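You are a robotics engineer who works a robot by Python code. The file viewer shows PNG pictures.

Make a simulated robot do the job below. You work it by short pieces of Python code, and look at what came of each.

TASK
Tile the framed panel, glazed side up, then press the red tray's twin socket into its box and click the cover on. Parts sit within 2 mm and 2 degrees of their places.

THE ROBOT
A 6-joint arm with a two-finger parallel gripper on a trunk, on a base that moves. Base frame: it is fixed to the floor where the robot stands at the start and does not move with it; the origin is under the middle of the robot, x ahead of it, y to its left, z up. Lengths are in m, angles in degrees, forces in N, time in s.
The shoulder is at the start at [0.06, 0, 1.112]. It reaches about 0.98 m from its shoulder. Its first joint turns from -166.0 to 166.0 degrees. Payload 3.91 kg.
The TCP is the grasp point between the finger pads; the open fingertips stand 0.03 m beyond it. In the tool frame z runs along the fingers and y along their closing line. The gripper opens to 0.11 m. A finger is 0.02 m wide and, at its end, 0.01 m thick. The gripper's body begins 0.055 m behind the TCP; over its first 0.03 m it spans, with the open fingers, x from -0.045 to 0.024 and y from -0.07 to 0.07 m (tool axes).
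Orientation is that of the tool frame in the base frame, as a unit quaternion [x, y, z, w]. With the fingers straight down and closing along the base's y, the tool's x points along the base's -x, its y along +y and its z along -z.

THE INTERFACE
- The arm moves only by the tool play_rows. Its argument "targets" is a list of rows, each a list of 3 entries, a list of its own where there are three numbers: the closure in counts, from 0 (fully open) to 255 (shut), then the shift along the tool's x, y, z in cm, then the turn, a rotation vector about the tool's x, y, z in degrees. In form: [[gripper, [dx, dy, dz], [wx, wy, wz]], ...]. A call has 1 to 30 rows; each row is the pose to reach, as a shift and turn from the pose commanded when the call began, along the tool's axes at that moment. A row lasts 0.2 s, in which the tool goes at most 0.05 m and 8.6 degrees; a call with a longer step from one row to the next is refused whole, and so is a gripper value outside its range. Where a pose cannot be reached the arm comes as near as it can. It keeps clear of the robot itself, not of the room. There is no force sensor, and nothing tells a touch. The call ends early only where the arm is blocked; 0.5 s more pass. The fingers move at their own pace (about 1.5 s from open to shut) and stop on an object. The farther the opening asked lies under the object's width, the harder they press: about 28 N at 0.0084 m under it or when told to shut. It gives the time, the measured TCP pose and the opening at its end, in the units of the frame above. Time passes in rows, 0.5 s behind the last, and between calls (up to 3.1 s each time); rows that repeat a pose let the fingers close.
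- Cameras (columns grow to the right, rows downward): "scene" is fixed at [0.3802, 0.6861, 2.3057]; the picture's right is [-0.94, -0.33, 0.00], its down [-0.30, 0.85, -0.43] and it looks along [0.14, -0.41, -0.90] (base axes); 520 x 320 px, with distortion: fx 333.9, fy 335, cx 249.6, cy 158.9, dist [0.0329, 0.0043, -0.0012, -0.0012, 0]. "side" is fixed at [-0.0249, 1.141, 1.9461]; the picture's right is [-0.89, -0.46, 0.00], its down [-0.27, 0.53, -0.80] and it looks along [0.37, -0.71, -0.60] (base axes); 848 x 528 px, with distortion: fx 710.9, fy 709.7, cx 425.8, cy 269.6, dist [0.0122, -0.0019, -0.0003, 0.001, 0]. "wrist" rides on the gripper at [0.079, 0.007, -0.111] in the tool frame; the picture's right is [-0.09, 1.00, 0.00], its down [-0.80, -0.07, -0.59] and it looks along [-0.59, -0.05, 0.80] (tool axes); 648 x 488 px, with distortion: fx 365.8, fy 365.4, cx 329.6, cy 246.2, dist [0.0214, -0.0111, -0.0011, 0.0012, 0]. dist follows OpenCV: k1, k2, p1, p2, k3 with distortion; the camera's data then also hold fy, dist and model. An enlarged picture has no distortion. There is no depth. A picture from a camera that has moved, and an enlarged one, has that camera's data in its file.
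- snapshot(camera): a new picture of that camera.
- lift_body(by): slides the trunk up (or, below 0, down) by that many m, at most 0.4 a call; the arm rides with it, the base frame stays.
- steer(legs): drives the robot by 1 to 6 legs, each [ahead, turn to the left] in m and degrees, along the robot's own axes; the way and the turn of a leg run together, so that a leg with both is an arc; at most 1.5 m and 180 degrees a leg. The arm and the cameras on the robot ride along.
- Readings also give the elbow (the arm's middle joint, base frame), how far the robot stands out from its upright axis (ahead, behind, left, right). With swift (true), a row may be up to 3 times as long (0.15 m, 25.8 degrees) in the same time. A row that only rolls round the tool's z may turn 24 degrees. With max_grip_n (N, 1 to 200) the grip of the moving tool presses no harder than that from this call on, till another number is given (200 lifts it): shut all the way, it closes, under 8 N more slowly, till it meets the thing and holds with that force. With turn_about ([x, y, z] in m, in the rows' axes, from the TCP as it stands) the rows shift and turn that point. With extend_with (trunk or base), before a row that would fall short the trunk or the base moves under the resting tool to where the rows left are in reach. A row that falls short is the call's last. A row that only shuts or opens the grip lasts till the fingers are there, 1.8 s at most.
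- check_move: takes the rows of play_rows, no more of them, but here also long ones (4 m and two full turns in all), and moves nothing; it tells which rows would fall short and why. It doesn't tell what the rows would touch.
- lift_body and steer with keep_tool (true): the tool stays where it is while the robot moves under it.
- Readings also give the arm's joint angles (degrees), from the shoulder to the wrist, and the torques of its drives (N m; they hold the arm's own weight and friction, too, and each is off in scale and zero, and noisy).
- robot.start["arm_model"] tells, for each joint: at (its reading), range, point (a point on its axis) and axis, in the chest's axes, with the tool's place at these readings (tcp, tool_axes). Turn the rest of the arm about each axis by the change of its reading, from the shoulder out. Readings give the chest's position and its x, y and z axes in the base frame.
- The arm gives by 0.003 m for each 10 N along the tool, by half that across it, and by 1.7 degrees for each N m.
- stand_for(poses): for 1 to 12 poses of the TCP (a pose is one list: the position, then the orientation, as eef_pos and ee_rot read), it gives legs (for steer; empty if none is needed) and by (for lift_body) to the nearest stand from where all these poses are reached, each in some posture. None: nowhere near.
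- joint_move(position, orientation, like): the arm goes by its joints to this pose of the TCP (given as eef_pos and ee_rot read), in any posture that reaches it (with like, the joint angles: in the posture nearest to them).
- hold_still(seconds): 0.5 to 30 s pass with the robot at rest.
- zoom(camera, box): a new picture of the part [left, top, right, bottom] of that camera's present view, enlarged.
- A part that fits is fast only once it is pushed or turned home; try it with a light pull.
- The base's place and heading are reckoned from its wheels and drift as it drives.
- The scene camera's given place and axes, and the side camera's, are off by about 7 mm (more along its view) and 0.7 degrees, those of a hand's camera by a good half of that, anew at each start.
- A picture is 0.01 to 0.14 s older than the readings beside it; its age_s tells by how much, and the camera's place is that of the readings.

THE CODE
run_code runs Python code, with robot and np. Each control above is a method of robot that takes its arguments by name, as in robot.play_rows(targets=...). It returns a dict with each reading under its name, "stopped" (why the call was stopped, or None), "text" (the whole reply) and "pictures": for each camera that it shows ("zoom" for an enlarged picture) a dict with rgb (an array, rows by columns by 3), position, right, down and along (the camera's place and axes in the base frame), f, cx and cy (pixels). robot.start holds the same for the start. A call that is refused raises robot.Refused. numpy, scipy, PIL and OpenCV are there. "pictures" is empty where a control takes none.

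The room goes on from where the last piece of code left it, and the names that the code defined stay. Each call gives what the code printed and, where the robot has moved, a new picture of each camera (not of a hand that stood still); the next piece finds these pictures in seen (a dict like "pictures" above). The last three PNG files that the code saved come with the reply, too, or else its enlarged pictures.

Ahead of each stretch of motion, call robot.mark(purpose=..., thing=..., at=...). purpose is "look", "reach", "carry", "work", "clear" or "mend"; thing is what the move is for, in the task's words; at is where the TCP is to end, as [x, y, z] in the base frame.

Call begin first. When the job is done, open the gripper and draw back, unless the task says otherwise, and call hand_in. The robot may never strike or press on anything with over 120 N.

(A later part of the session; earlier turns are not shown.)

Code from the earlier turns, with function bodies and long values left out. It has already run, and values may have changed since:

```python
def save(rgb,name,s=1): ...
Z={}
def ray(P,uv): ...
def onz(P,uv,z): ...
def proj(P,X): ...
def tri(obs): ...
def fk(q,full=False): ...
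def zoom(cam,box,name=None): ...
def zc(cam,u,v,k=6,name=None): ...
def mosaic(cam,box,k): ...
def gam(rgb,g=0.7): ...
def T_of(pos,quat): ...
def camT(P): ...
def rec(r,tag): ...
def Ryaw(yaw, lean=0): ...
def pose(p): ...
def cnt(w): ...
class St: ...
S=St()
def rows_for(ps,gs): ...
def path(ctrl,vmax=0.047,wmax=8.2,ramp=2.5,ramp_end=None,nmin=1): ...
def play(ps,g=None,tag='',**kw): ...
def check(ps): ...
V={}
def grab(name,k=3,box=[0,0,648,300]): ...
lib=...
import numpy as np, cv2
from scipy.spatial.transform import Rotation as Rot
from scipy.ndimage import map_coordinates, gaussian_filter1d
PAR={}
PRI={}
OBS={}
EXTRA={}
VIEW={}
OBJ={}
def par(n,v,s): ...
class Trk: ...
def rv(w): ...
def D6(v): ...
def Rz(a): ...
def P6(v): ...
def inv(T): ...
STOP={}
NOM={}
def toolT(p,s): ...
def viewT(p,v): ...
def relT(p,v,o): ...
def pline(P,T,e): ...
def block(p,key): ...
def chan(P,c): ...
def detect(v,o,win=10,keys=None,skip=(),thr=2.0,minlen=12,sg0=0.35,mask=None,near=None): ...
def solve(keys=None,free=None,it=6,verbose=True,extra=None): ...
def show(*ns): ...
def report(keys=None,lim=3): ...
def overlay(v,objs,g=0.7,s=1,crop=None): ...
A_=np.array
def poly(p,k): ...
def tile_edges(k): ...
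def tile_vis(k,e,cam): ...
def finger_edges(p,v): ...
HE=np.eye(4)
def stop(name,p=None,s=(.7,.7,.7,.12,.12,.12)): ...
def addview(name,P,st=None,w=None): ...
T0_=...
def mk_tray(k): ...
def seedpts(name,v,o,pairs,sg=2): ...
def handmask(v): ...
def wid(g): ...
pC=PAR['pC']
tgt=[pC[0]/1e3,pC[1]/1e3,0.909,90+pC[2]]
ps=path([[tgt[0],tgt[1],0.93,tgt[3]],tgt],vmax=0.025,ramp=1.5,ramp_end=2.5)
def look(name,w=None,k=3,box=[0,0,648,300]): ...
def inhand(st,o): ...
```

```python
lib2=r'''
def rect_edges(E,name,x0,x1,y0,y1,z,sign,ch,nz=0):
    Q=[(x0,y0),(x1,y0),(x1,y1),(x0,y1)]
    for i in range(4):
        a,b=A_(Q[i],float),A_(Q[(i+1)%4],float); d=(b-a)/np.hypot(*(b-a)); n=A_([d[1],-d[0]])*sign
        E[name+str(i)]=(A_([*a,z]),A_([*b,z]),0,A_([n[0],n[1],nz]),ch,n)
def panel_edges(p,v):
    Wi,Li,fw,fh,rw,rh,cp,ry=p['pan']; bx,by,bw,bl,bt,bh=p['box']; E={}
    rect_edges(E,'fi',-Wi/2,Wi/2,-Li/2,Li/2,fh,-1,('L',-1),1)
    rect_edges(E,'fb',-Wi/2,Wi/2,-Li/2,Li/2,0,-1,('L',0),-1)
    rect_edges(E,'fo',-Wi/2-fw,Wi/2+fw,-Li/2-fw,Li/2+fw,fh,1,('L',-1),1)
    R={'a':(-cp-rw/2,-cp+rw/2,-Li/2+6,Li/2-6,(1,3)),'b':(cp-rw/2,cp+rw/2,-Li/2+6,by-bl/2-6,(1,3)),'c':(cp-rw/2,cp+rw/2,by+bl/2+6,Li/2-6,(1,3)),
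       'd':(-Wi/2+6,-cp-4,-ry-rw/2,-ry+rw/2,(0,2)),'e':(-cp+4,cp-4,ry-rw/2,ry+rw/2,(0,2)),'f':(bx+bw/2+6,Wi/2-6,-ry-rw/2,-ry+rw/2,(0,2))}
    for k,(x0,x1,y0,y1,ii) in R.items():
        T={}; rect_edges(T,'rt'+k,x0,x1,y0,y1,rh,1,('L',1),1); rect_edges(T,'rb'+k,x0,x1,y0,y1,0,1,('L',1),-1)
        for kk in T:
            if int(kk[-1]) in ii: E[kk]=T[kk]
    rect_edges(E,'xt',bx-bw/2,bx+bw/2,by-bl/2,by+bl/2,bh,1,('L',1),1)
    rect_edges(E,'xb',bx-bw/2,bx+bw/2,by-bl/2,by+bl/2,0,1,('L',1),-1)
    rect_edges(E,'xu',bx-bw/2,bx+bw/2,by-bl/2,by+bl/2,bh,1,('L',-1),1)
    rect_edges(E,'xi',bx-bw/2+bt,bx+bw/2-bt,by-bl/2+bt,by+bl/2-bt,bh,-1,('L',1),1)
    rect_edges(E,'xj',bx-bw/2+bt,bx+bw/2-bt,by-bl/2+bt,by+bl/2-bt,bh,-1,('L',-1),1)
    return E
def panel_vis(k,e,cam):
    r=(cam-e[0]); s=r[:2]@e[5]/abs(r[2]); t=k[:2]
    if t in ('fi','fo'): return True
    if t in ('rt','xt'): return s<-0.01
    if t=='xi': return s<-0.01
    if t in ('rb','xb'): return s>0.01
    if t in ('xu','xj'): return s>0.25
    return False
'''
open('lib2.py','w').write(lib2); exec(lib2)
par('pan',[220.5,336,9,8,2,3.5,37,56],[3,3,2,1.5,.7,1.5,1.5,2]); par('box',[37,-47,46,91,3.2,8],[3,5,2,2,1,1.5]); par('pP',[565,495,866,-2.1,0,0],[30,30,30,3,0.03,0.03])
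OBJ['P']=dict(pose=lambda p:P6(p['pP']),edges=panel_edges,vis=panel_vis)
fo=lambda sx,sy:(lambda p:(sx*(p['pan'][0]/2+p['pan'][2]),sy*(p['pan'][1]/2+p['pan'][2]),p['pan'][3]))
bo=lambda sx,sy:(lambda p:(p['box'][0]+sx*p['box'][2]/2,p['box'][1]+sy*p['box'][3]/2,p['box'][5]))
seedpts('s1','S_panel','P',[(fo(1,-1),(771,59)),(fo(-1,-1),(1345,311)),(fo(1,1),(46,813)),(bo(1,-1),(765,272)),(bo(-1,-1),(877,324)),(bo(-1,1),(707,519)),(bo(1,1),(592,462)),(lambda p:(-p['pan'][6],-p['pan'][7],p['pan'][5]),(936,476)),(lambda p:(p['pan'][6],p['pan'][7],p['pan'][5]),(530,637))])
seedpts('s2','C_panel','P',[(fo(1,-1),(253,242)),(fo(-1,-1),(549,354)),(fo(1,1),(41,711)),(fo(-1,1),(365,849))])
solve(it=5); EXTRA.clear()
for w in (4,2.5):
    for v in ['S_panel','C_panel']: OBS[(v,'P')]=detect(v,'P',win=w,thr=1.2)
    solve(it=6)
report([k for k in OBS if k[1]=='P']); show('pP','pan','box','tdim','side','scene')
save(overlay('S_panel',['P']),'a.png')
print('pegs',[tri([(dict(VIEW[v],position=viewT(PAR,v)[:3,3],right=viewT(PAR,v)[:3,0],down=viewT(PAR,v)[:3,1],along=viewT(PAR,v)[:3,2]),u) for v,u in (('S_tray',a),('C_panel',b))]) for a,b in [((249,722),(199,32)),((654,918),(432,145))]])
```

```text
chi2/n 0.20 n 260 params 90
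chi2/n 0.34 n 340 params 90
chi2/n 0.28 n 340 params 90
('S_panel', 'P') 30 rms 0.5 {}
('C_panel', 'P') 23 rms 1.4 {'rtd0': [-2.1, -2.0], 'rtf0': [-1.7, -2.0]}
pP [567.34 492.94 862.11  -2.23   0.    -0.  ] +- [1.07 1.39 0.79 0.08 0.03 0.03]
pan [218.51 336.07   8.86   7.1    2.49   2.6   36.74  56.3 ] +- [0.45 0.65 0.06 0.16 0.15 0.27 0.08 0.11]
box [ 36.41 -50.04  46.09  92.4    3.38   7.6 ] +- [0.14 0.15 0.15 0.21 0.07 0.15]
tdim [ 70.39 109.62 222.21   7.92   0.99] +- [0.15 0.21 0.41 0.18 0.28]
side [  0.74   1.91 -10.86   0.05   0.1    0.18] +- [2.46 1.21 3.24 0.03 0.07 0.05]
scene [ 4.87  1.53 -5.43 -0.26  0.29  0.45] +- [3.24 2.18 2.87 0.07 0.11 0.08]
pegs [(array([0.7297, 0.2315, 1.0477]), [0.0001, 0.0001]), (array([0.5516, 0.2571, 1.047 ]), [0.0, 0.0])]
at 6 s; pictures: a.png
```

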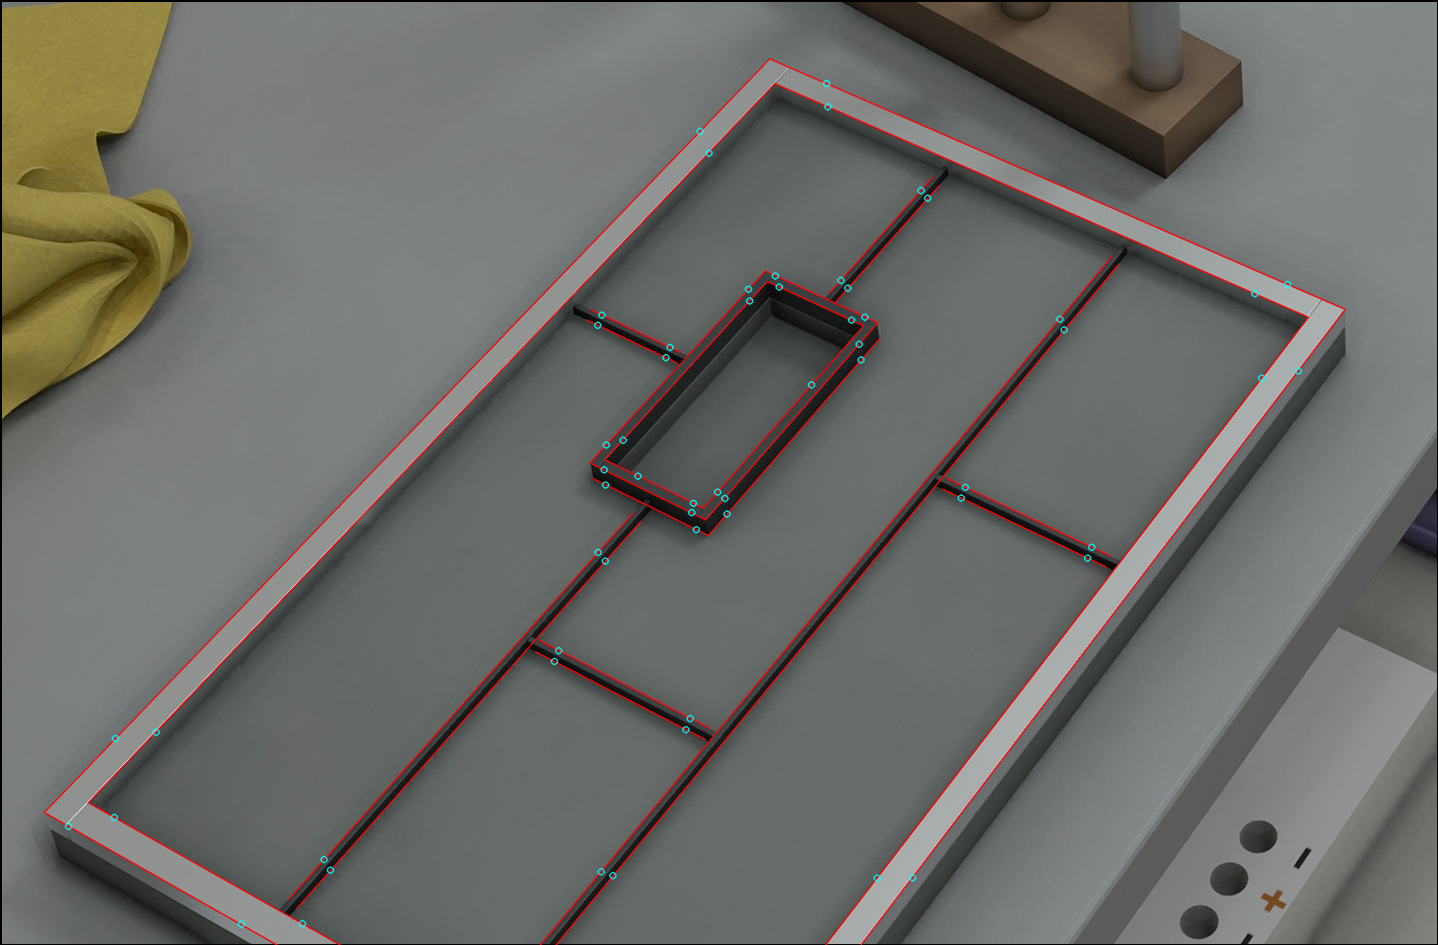

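```python
def refit(v,objs,wins=(14,4),free=None,fing=True,verbose=False):
    if fing: OBS[(v,'fing')]=detect(v,'fing',win=6,minlen=8)
    for w in wins:
        for o in objs: OBS[(v,o)]=detect(v,o,win=w)
        solve([(v,o) for o in objs],free=free or ['tool_'+VIEW[v]['stop']],verbose=verbose,extra=[])
look('C2b'); refit('C2b','BC'); show('tool_C2b'); print(PAR['tool_C2'],inhand('C2b','C')[:3,3])
T=inhand('C2b','C'); d=T[:3,3]-[0,0,0.0263]
tgt=S.p.copy(); tgt[:3]+=pose(S.p)[:3,:3]@d; 
r=play(path([tgt],vmax=0.006,ramp=1,ramp_end=1.5),tag='C3')
look('C3'); refit('C3','BC'); show('tool_C3'); print(inhand('C3','C'))
save(overlay('C3',['B','C','fing']),'a.png')
```

```text
tool_C2b [ 0.4  -0.23 -0.35  0.15 -0.01 -0.08] +- [0.05 0.05 0.1  0.06 0.06 0.02]
[ 0.405  -0.2312 -0.3483  0.1451 -0.0111 -0.0851] [-0.0008  0.0006  0.0359]
C3 rows 3 t 7.1 stopped None cmd [ 0.6788 -0.2061  0.8994 87.8     0.    ] err mm [-1.6  0.  -0.9] rot(tool) [ 0.08  0.08 -0.26] w 0.0743 q [22.6, 41.8, 0.0, 103.0, 0.0, 35.3, 69.5] chest [0.121, 0.0003, 1.1121]
tool_C3 [ 0.35  0.07 -0.05  0.16 -0.01 -0.08] +- [0.04 0.04 0.09 0.05 0.06 0.02]
[[-0.0023  1.     -0.0001  0.    ]
 [ 1.      0.0023 -0.0028 -0.0003]
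 [-0.0028 -0.0001 -1.      0.026 ]
 [ 0.      0.      0.      1.    ]]
at 7 s; pictures: scene, wrist, side, a.png
```

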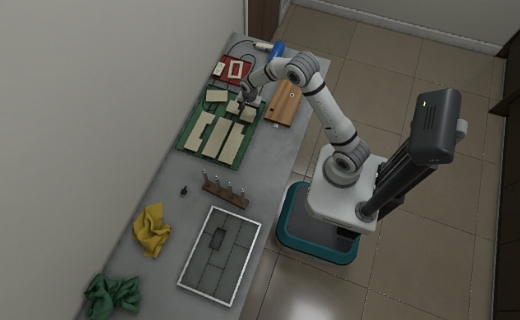

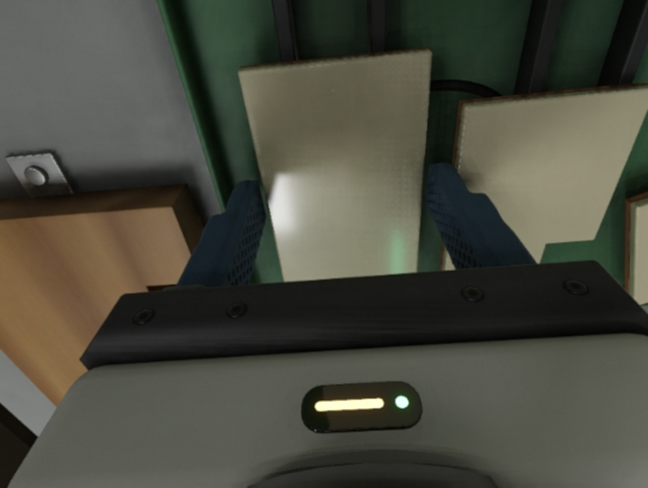

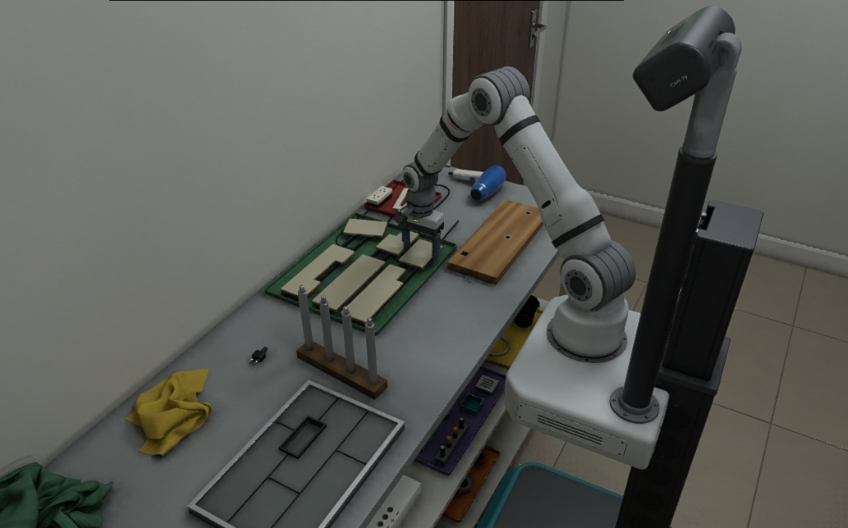

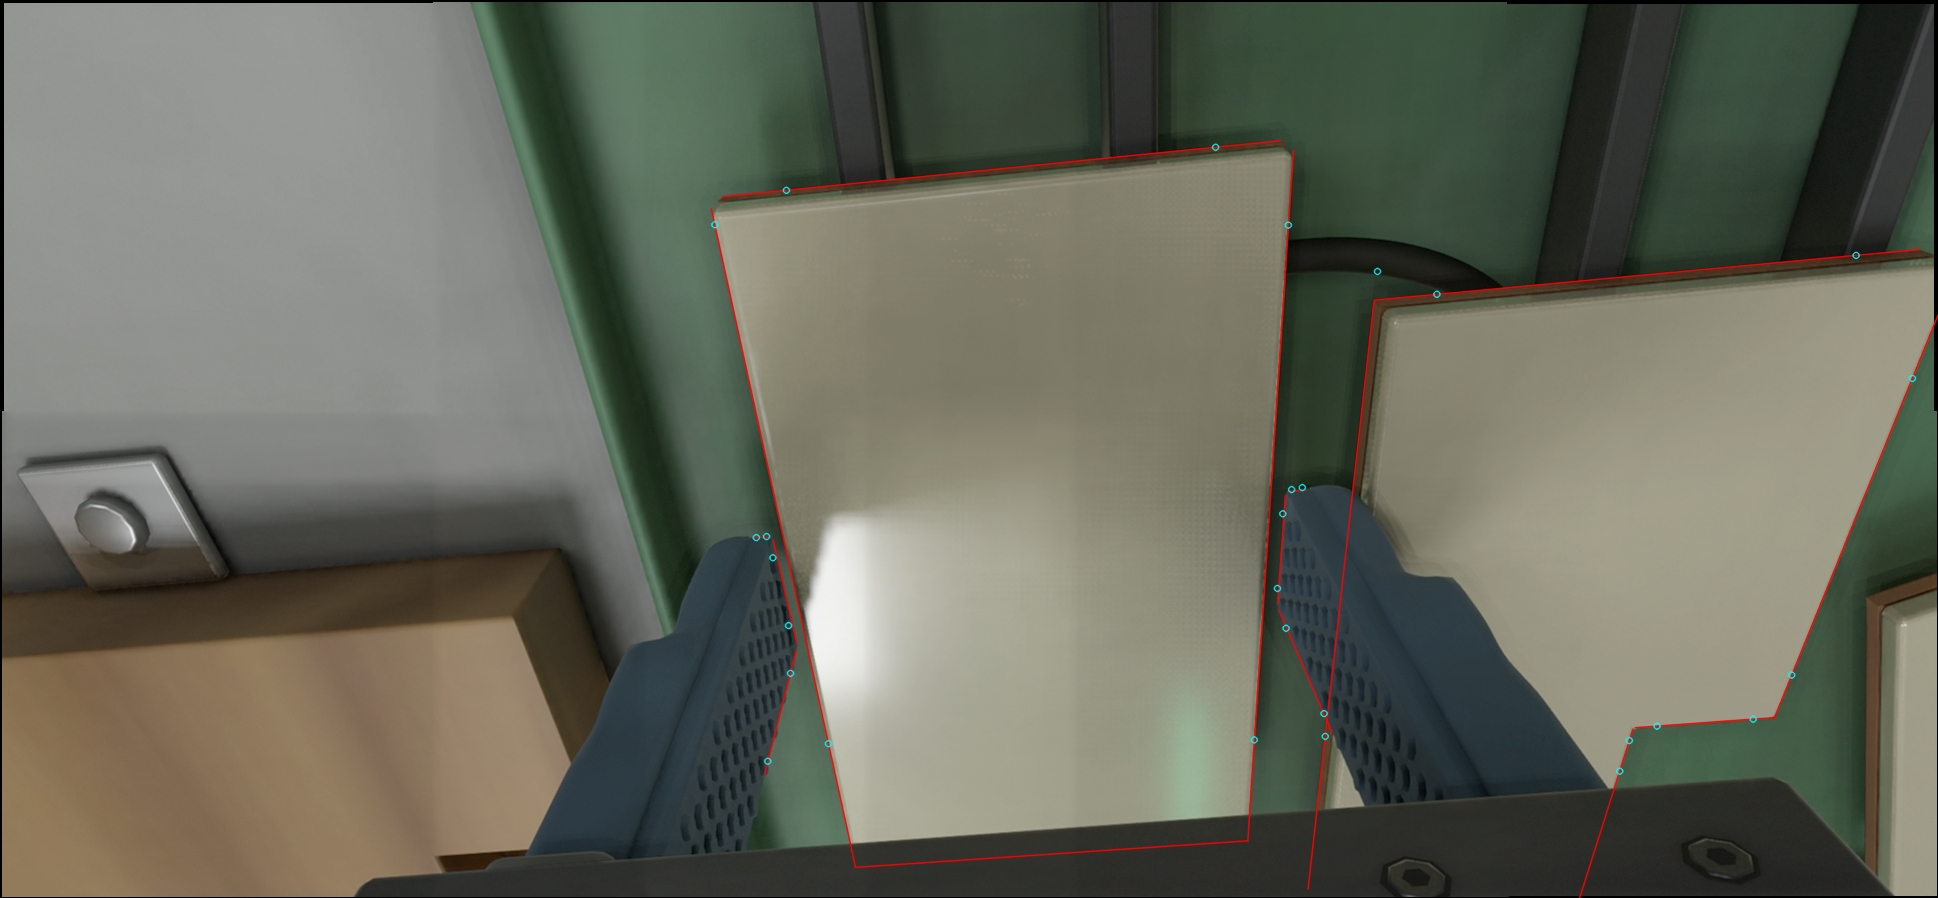

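```python
p0=S.p.copy(); up=p0+[0,0,0.03,0,0]
r=play([p0],g=cnt(0.058),tag='Cclose')
robot.mark(purpose='carry',thing='small plain tile',at=[0.489,0.383,0.896])
r=play(path([up],vmax=0.012,ramp=2,ramp_end=1),tag='C4')
look('C4',w=r['grip_width'])
def T2P6(T):
    yaw=np.degrees(np.arctan2(T[1,0],T[0,0])); w=Rot.from_matrix(Rz(-yaw)[:3,:3]@T[:3,:3]).as_rotvec(degrees=True)
    return np.r_[T[:3,3]*1e3,yaw+w[2],w[0],w[1]]
def mk_hand(name,k,T,s=(2,1,1,1,1,.5)):
    par('h'+name,np.zeros(6),s); OBJ[name]=dict(hand=True,pose=lambda p,T=T.copy():T@D6(p['h'+name]),edges=tile_edges(k),vis=tile_vis,T0=T.copy())
mk_hand('Ch','C',inhand('C3','C'),s=(2,2,2,1.5,1,1))
refit('C4',['Ch'],free=['hCh'],fing=False); show('hCh'); print(OBJ['Ch']['pose'](PAR),OBS[('C4','Ch')].keys())
refit('C4',['B'],fing=False); show('tool_C4')
save(overlay('C4',['B','Ch','fing']),'a.png')
Z['tmp']=zc('side',420,245,6); save(gam(Z['tmp']['rgb'],0.6),'b.png',1.5)
```

```text
Cclose rows 1 t 7.7 stopped None cmd [ 0.6788 -0.2061  0.8994 87.8     0.    ] err mm [-1.5  0.  -1. ] rot(tool) [ 0.24  0.08 -0.26] w 0.0695 q [22.6, 41.9, 0.0, 103.0, 0.0, 35.3, 69.5] chest [0.1209, 0.0004, 1.1121]
C4 rows 5 t 9.0 stopped None cmd [ 0.6788 -0.2061  0.9294 87.8     0.    ] err mm [0.2 2.4 0.8] rot(tool) [ 0.16 -0.   -0.26] w 0.0693 q [22.5, 38.7, 0.0, 102.9, 0.0, 38.6, 69.6] chest [0.1209, 0.0004, 1.1121]
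hCh [ 0.41 -0.02  0.05  0.03  0.19 -0.03] +- [0.07 0.03 0.12 0.15 0.41 0.04]
[[-0.0028  1.     -0.0007  0.    ]
 [ 1.      0.0028  0.0006  0.0001]
 [ 0.0006 -0.0007 -1.      0.0259]
 [ 0.      0.      0.      1.    ]] dict_keys(['t1', 'b2', 't3'])
tool_C4 [ 0.84  0.52 -0.25  0.03 -0.   -0.07] +- [0.13 0.11 0.26 0.1  0.08 0.04]
at 9 s; pictures: scene, wrist, side, a.png, b.png
```

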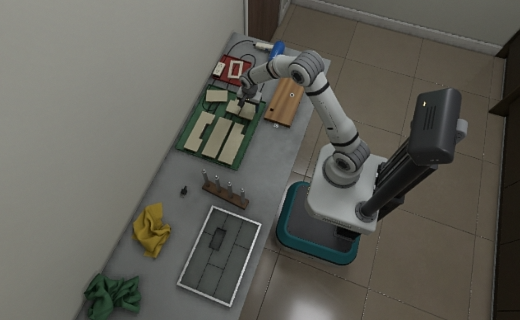

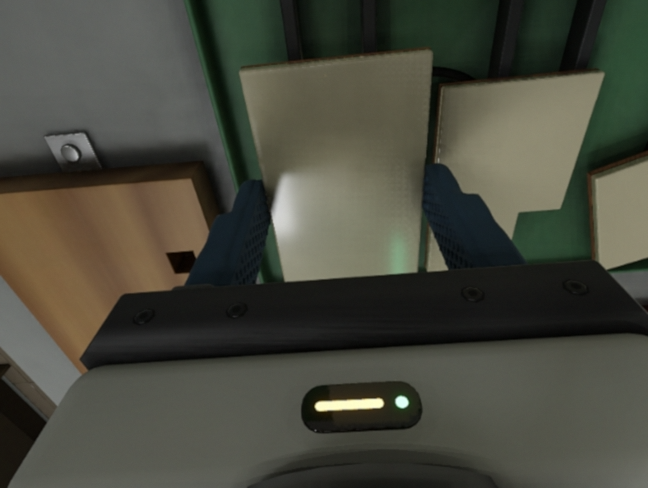

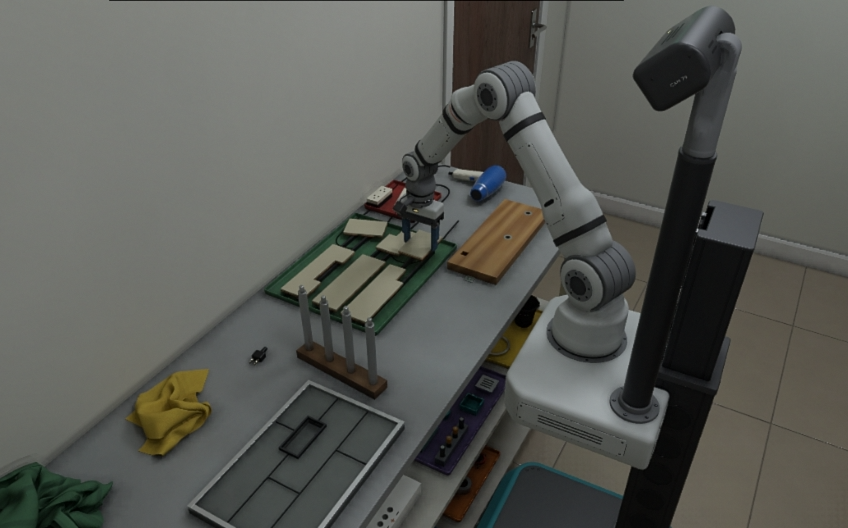

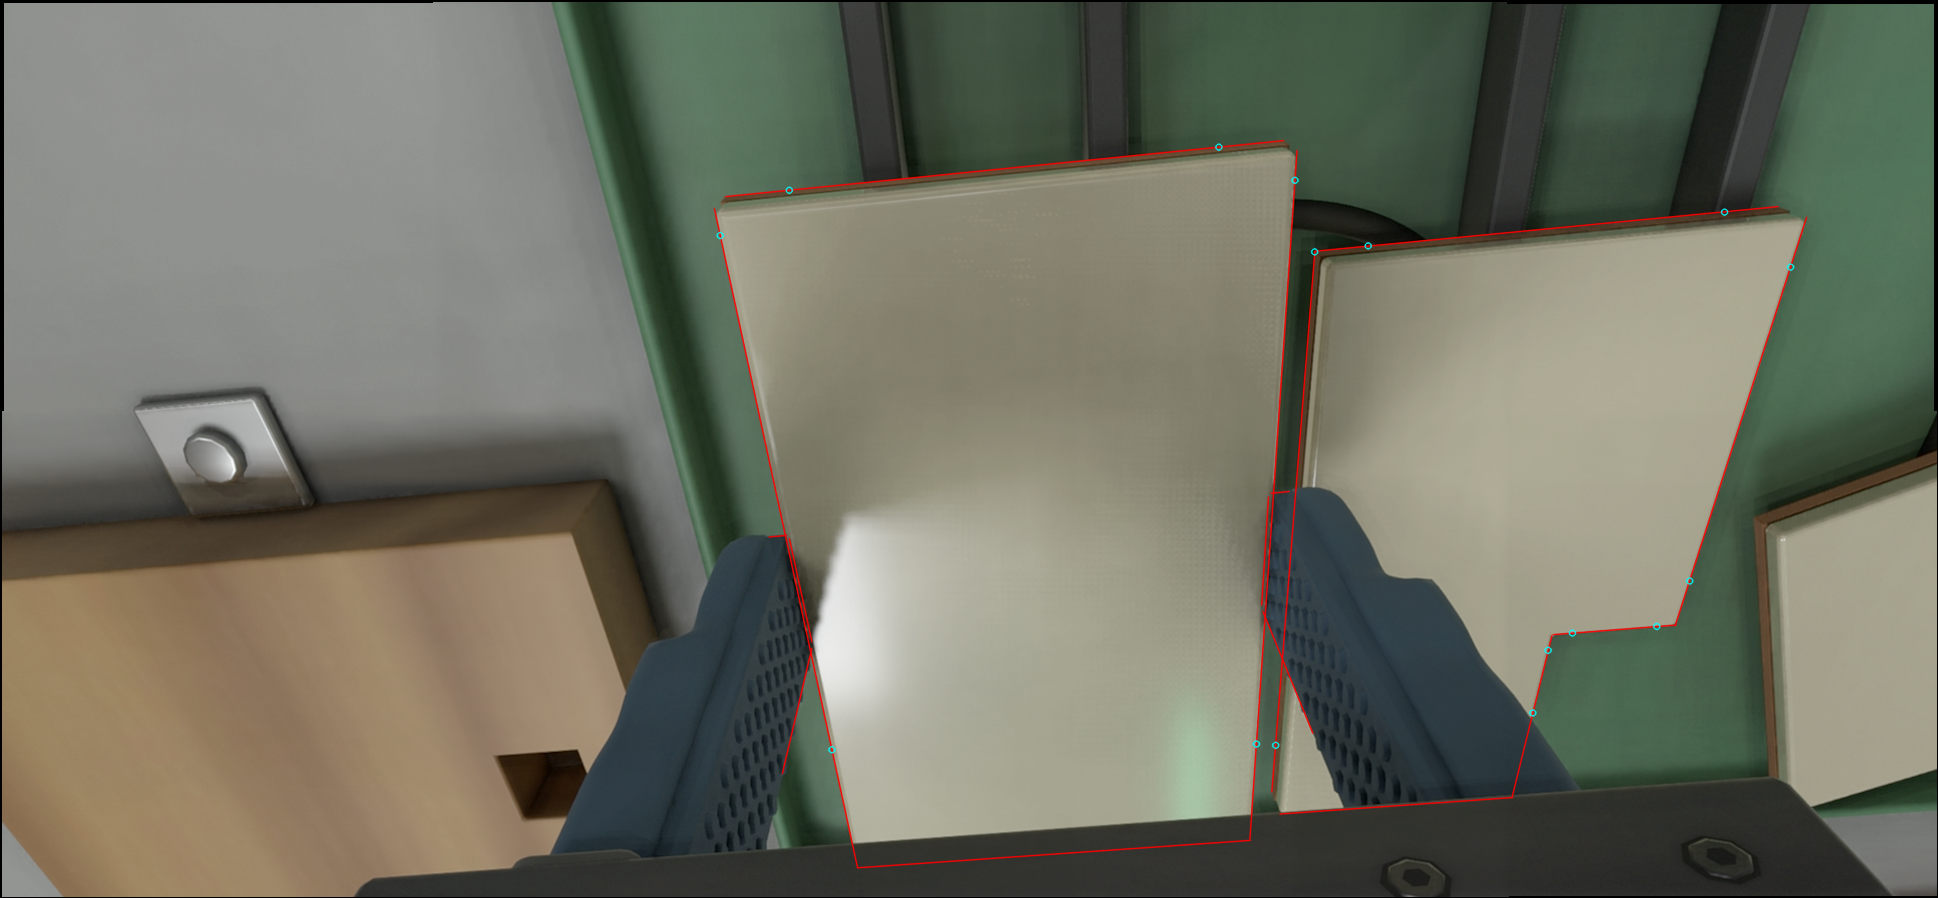

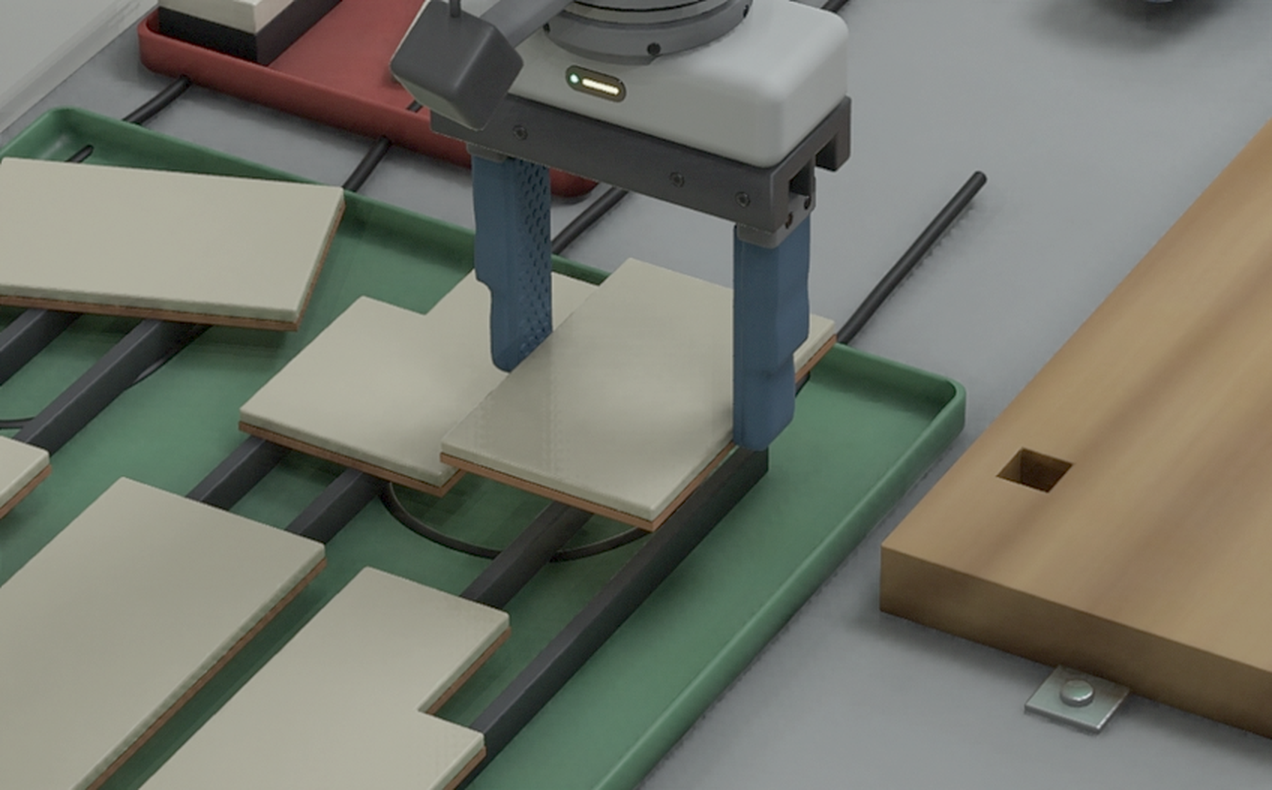

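```python
PEG=[np.array([0.7297,0.2315])+(np.array([0.5516,0.2571])-np.array([0.7297,0.2315]))*i/3 for i in range(4)]
def clear(ps,L=0.11,W=0.07):
    pts=[(x,y,0.035,0.002) for x in np.linspace(-L/2,L/2,9) for y in (-W/2,0,W/2)]+[(x,y,z,0.005) for x in (-0.045,0,0.03) for y in (-0.07,-0.035,0,0.035,0.07) for z in (-0.055,-0.1)]+[(0.085,0.007,-0.118,0.032),(0,0,-0.15,0.055),(0,0,-0.205,0.06)]+[(0,y,z,0.014) for y in (-0.045,0.045) for z in (0.02,-0.01,-0.04)]
    pts=np.array(pts); best=(9,None); Q=np.vstack([S.p,ps])
    for i in range(len(Q)-1):
        for a in (0.33,0.66,1):
            p=Q[i]+(Q[i+1]-Q[i])*a; T=pose(p); X=pts[:,:3]@T[:3,:3].T+T[:3,3]
            for g in PEG:
                d=np.hypot(np.maximum(np.linalg.norm(X[:,:2]-g,axis=1)-0.011,0),np.maximum(X[:,2]-1.048,0))-pts[:,3]
                if d.min()<best[0]: best=(round(float(d.min()),3),p.round(3))
    return best
def field(k,p=PAR):
    Wi,Li,fw,fh,rw,rh,cp,ry=p['pan']
    x0=(Wi/2+cp+rw/2)/2; ys=(Li/2+ry+rw/2)/2; yl=(Li/2-ry+rw/2)/2
    return {'C':(-x0,-ys),'E':(-x0,yl),'D':(0,-yl),'A':(0,ys),'B':(x0,-ys),'F':(x0,yl)}[k]
def fieldT(k,h=0):
    x,y=field(k); return OBJ['P']['pose'](PAR)@D6([x,y,PAR['tdim'][3]+h,0,0,0])
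def T2p(T,ref):
    yaw=np.degrees(np.arctan2(T[1,0],T[0,0])); yaw=ref+(yaw-ref+180)%360-180
    return np.r_[T[:3,3],yaw,0]
tg=T2p(fieldT('C',28)@inv(OBJ['Ch']['pose'](PAR)),88); print(tg)
ps=path([[0.67,-0.19,1.02,87.8],[0.56,0.05,1.13,87.8],[tg[0]-0.01,0.33,1.16,87.8],[tg[0],tg[1],1.03,tg[3]],tg],ramp=2,ramp_end=4)
print(len(ps),clear(ps)); print(ps[:,:3].round(3).tolist())
if clear(ps)[0]>0.035:
    r=play(ps,tag='C5'); look('C5',w=r['grip_width'])
    save(overlay('C5',['P','Ch']),'a.png')
```

```text
[ 0.4893  0.3831  0.924  87.9316  0.    ]
21 (0.026, array([ 0.49 ,  0.332,  1.098, 87.859,  0.   ]))
[[0.677, -0.204, 0.941], [0.671, -0.19, 0.972], [0.658, -0.162, 1.007], [0.642, -0.127, 1.034], [0.626, -0.09, 1.057], [0.609, -0.051, 1.076], [0.593, -0.01, 1.092], [0.576, 0.031, 1.106], [0.56, 0.073, 1.118], [0.545, 0.116, 1.128], [0.531, 0.16, 1.135], [0.517, 0.205, 1.138], [0.505, 0.25, 1.136], [0.496, 0.294, 1.124], [0.49, 0.332, 1.098], [0.488, 0.359, 1.061], [0.488, 0.374, 1.017], [0.489, 0.381, 0.976], [0.489, 0.383, 0.947], [0.489, 0.383, 0.93], [0.489, 0.383, 0.924]]
at 9 s; pictures: none, as the robot has not moved
```

```python
ps=path([[0.67,-0.19,1.02,87.8],[0.52,0.03,1.12,87.8],[0.43,0.35,1.13,87.8],[tg[0],tg[1],1.0,tg[3]],tg],ramp=2,ramp_end=4)
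print(len(ps),clear(ps))
if clear(ps)[0]>0.035:
    r=play(ps,tag='C5'); look('C5',w=r['grip_width'])
    save(overlay('C5',['P','Ch']),'a.png')
```

```text
21 (0.038, array([ 0.464,  0.263,  1.109, 87.818,  0.   ]))
C5 rows 21 t 13.6 stopped None cmd [ 0.4893  0.3831  0.924  87.9316  0.    ] err mm [-1.4 -0.8 -0.5] rot(tool) [ 0.16 -0.   -0.12] w 0.0693 q [-51.1, 34.8, 0.0, 112.4, 0.2, 32.9, 142.9] chest [0.121, 0.0005, 1.1121]
at 14 s; pictures: scene, wrist, side, a.png
```

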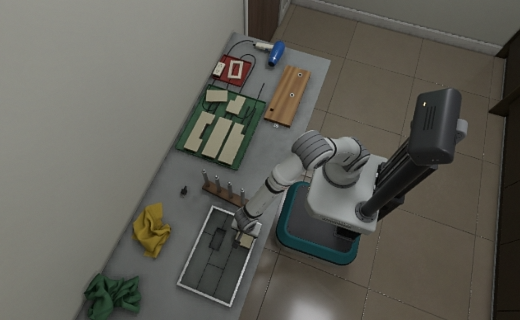

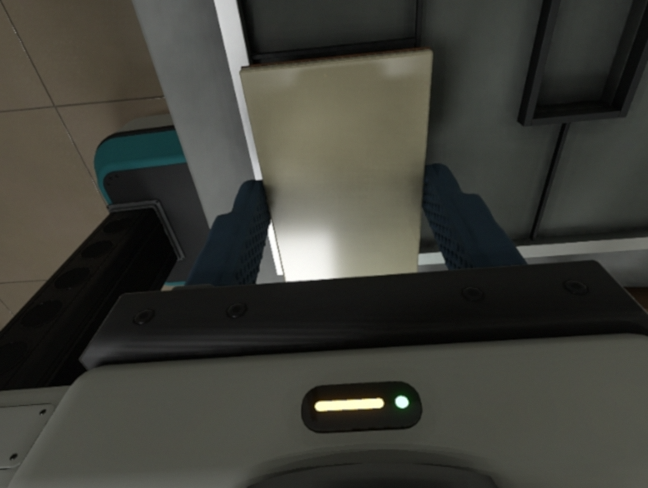

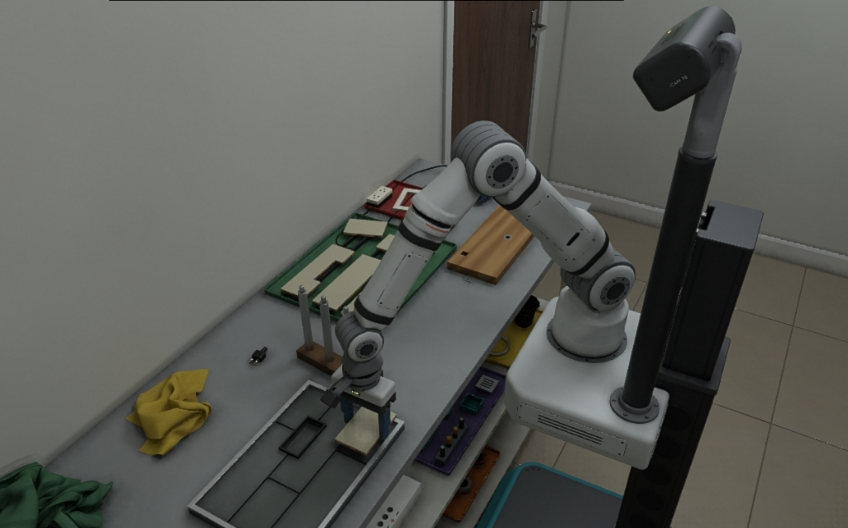

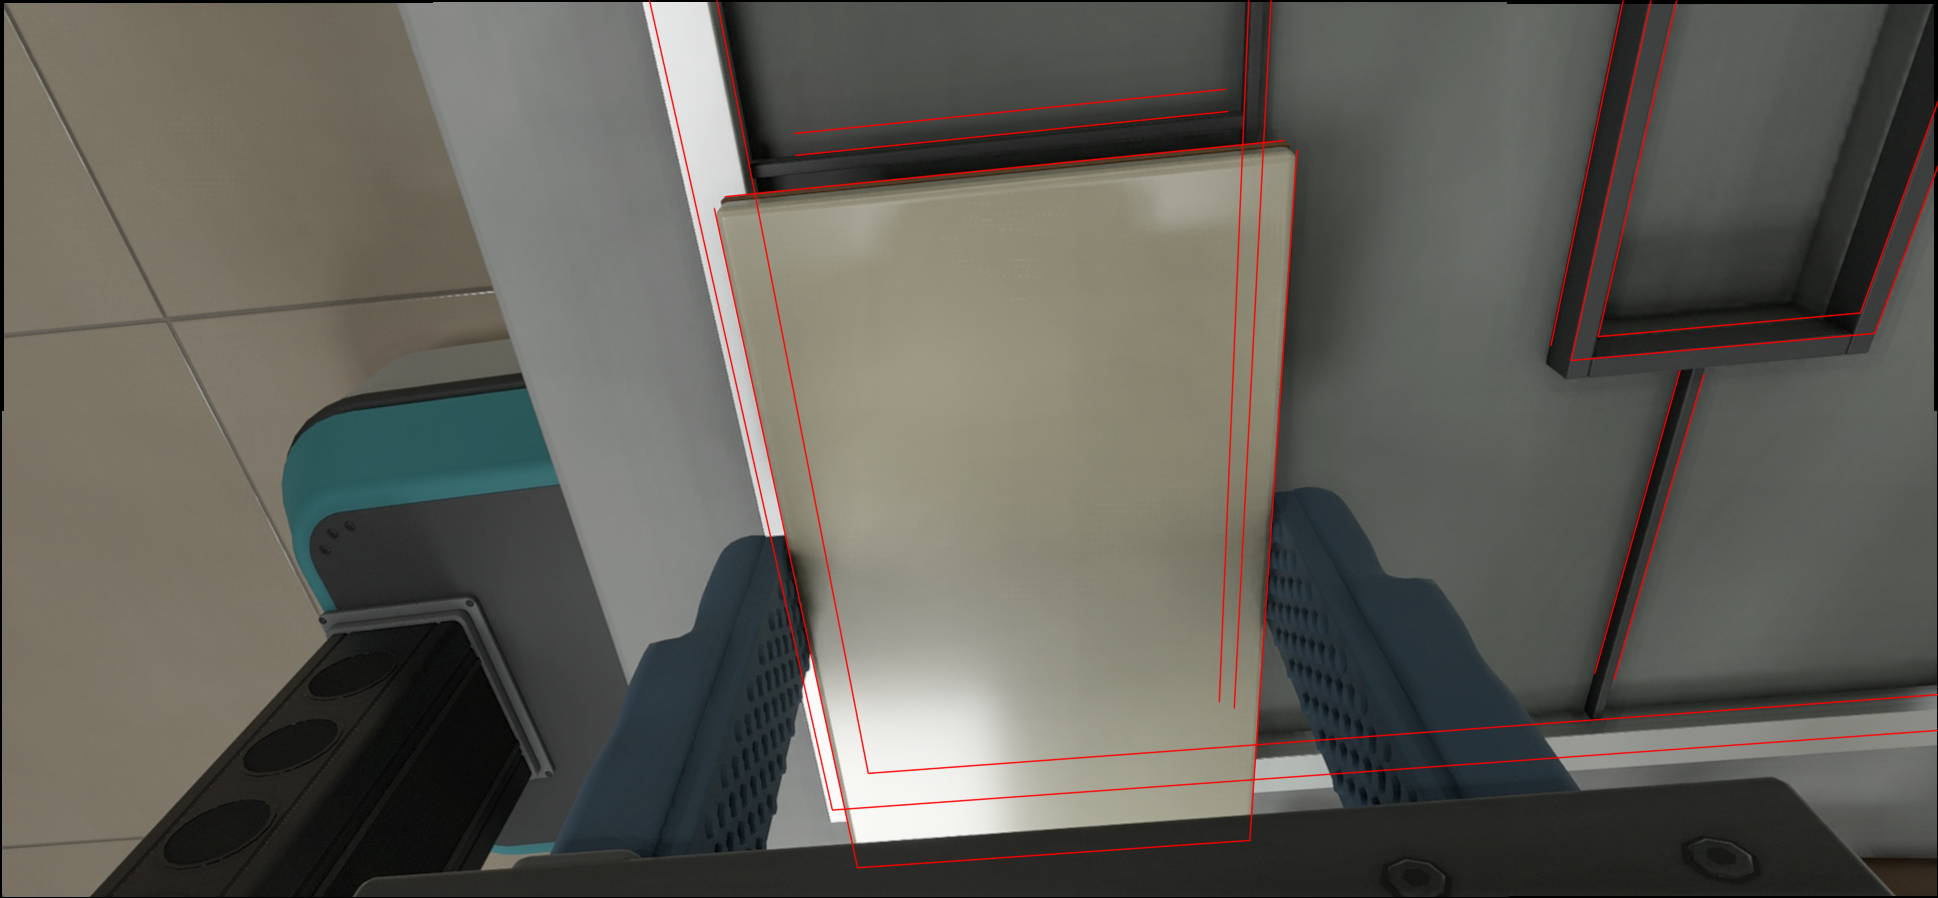

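```python
def sil(v,o,k,grow=5,zs=None):
    P=VIEW[v]; T=relT(PAR,v,o); Q=np.array(poly(PAR,k)) if isinstance(k,str) else np.array(k); m=np.zeros(P['rgb'].shape[:2],np.uint8)
    def pr(X):
        c=X*1e-3@T[:3,:3].T+T[:3,3]; c[:,2]=np.maximum(c[:,2],0.01); return (c[:,:2]/c[:,2:]*P['f']+[P['cx'],P['cy']]).round().astype(np.int32)
    for z in np.linspace(*(zs or (0,-8)),9): cv2.fillPoly(m,[pr(np.c_[Q,np.full(len(Q),z)])],1)
    return cv2.dilate(m,np.ones((2*grow+1,)*2,np.uint8))>0
def coarse(v,o,mask=None,rng=6,step=0.4,keys=None):
    # best shift (object x,y in mm) of object o in view v
    P=VIEW[v]; T=relT(PAR,v,o); cam=inv(T)[:3,3]*1e3; H,W=P['rgb'].shape[:2]; M=P.get('mask',np.zeros((H,W),bool)) if mask is None else mask
    G={}; items=[]
    for k,e in OBJ[o]['edges'](PAR,v).items():
        if not OBJ[o]['vis'](k,e,cam) or (keys and k not in keys): continue
        c,pol=e[4]
        if c not in G:
            g=cv2.GaussianBlur(chan(P,c),(0,0),1.8); G[c]=(cv2.Sobel(g,cv2.CV_32F,1,0)/8,cv2.Sobel(g,cv2.CV_32F,0,1)/8)
        a,b,m=pline(P,T,e); n=int(np.linalg.norm(e[1]-e[0])/2)+2
        items.append((a+(b-a)*np.linspace(0,1,n)[:,None],m[:2],c,pol))
    best=(-1e9,)
    for dx in np.arange(-rng,rng+.01,step):
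        for dy in np.arange(-rng,rng+.01,step):
            sh=T[:3,:3]@np.array([dx,dy,0])*1e-3; sc=0
            for X,n,c,pol in items:
                Y=X+sh; Y=Y[Y[:,2]>0.02]; uv=(Y[:,:2]/Y[:,2:]*P['f']+[P['cx'],P['cy']]).round().astype(int)
                uv=uv[(uv[:,0]>8)&(uv[:,0]<W-8)&(uv[:,1]>8)&(uv[:,1]<H-8)]; uv=uv[~M[uv[:,1],uv[:,0]]]
                g=G[c][0][uv[:,1],uv[:,0]]*n[0]+G[c][1][uv[:,1],uv[:,0]]*n[1]
                sc+=np.tanh((np.abs(g) if pol==0 else g*pol)/3).sum()
            if sc>best[0]: best=(sc,dx,dy)
    return np.array(best[1:])
VIEW['C5']['m2']=VIEW['C5']['mask']|sil('C5','Ch','C')
d=coarse('C5','P',VIEW['C5']['m2']); print(d)
PAR['pP'][:2]+=Rz(PAR['pP'][3])[:2,:2]@d
OBS[('C5','P')]=detect('C5','P',win=7,thr=0.8,mask=VIEW['C5']['m2'])
for k in ['rtd0','rtf0']: OBS[('C_panel','P')].pop(k,None)
solve(it=8)
OBS[('C5','P')]=detect('C5','P',win=3.5,thr=0.8,mask=VIEW['C5']['m2'])
solve(it=8); report([k for k in OBS if k[1]=='P']); show('pP','pan','box','tdim','tool_C5','wrist','fing','ztray'); print(OBS[('C5','P')].keys())
save(overlay('C5',['P','Ch'],g=0.5,crop=[600,0,1938,830],s=1.4),'a.png')
Z['tmp']=zc('wrist',420,40,6); save(gam(Z['tmp']['rgb'],0.45),'b.png',1.5)
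Z['tmp']=zc('wrist',540,215,6); save(gam(Z['tmp']['rgb'],0.45),'c.png',1.5)
```

```text
[-0.4 -3.2]
chi2/n 0.34 n 440 params 120
chi2/n 0.32 n 438 params 120
('S_panel', 'P') 30 rms 0.6 {}
('C_panel', 'P') 21 rms 0.6 {}
('C5', 'P') 15 rms 1.2 {'fi3': [-1.6, -1.3]}
pP [566.96 490.81 862.58  -2.2    0.01  -0.  ] +- [0.57 0.63 0.55 0.05 0.03 0.03]
pan [218.12 335.34   8.73   7.11   2.49   2.58  36.59  56.17] +- [0.31 0.42 0.04 0.14 0.12 0.22 0.06 0.08]
box [ 36.25 -49.87  45.86  92.12   3.28   7.71] +- [0.1  0.1  0.09 0.14 0.03 0.08]
tdim [ 70.22 109.38 221.67   7.97   1.09] +- [0.11 0.15 0.26 0.17 0.28]
tool_C5 [ 0.69  0.75  0.86  0.04 -0.02 -0.03] +- [0.6  0.51 0.42 0.07 0.07 0.05]
wrist [-6.8   5.5  -6.58  0.24  0.12  0.46] +- [0.13 0.17 0.2  0.06 0.04 0.02]
fing [0.64 9.56 9.63] +- [0.05 0.03 0.07]
ztray [873.87] +- [0.44]
dict_keys(['fi0', 'fi3', 'fo0', 'fo3', 'rba3', 'rtb1', 'rbb3', 'rbd2', 'xt0', 'xt1', 'xb3', 'xu3', 'xi3', 'xj0', 'xj1'])
at 14 s; pictures: a.png, b.png, c.png
```

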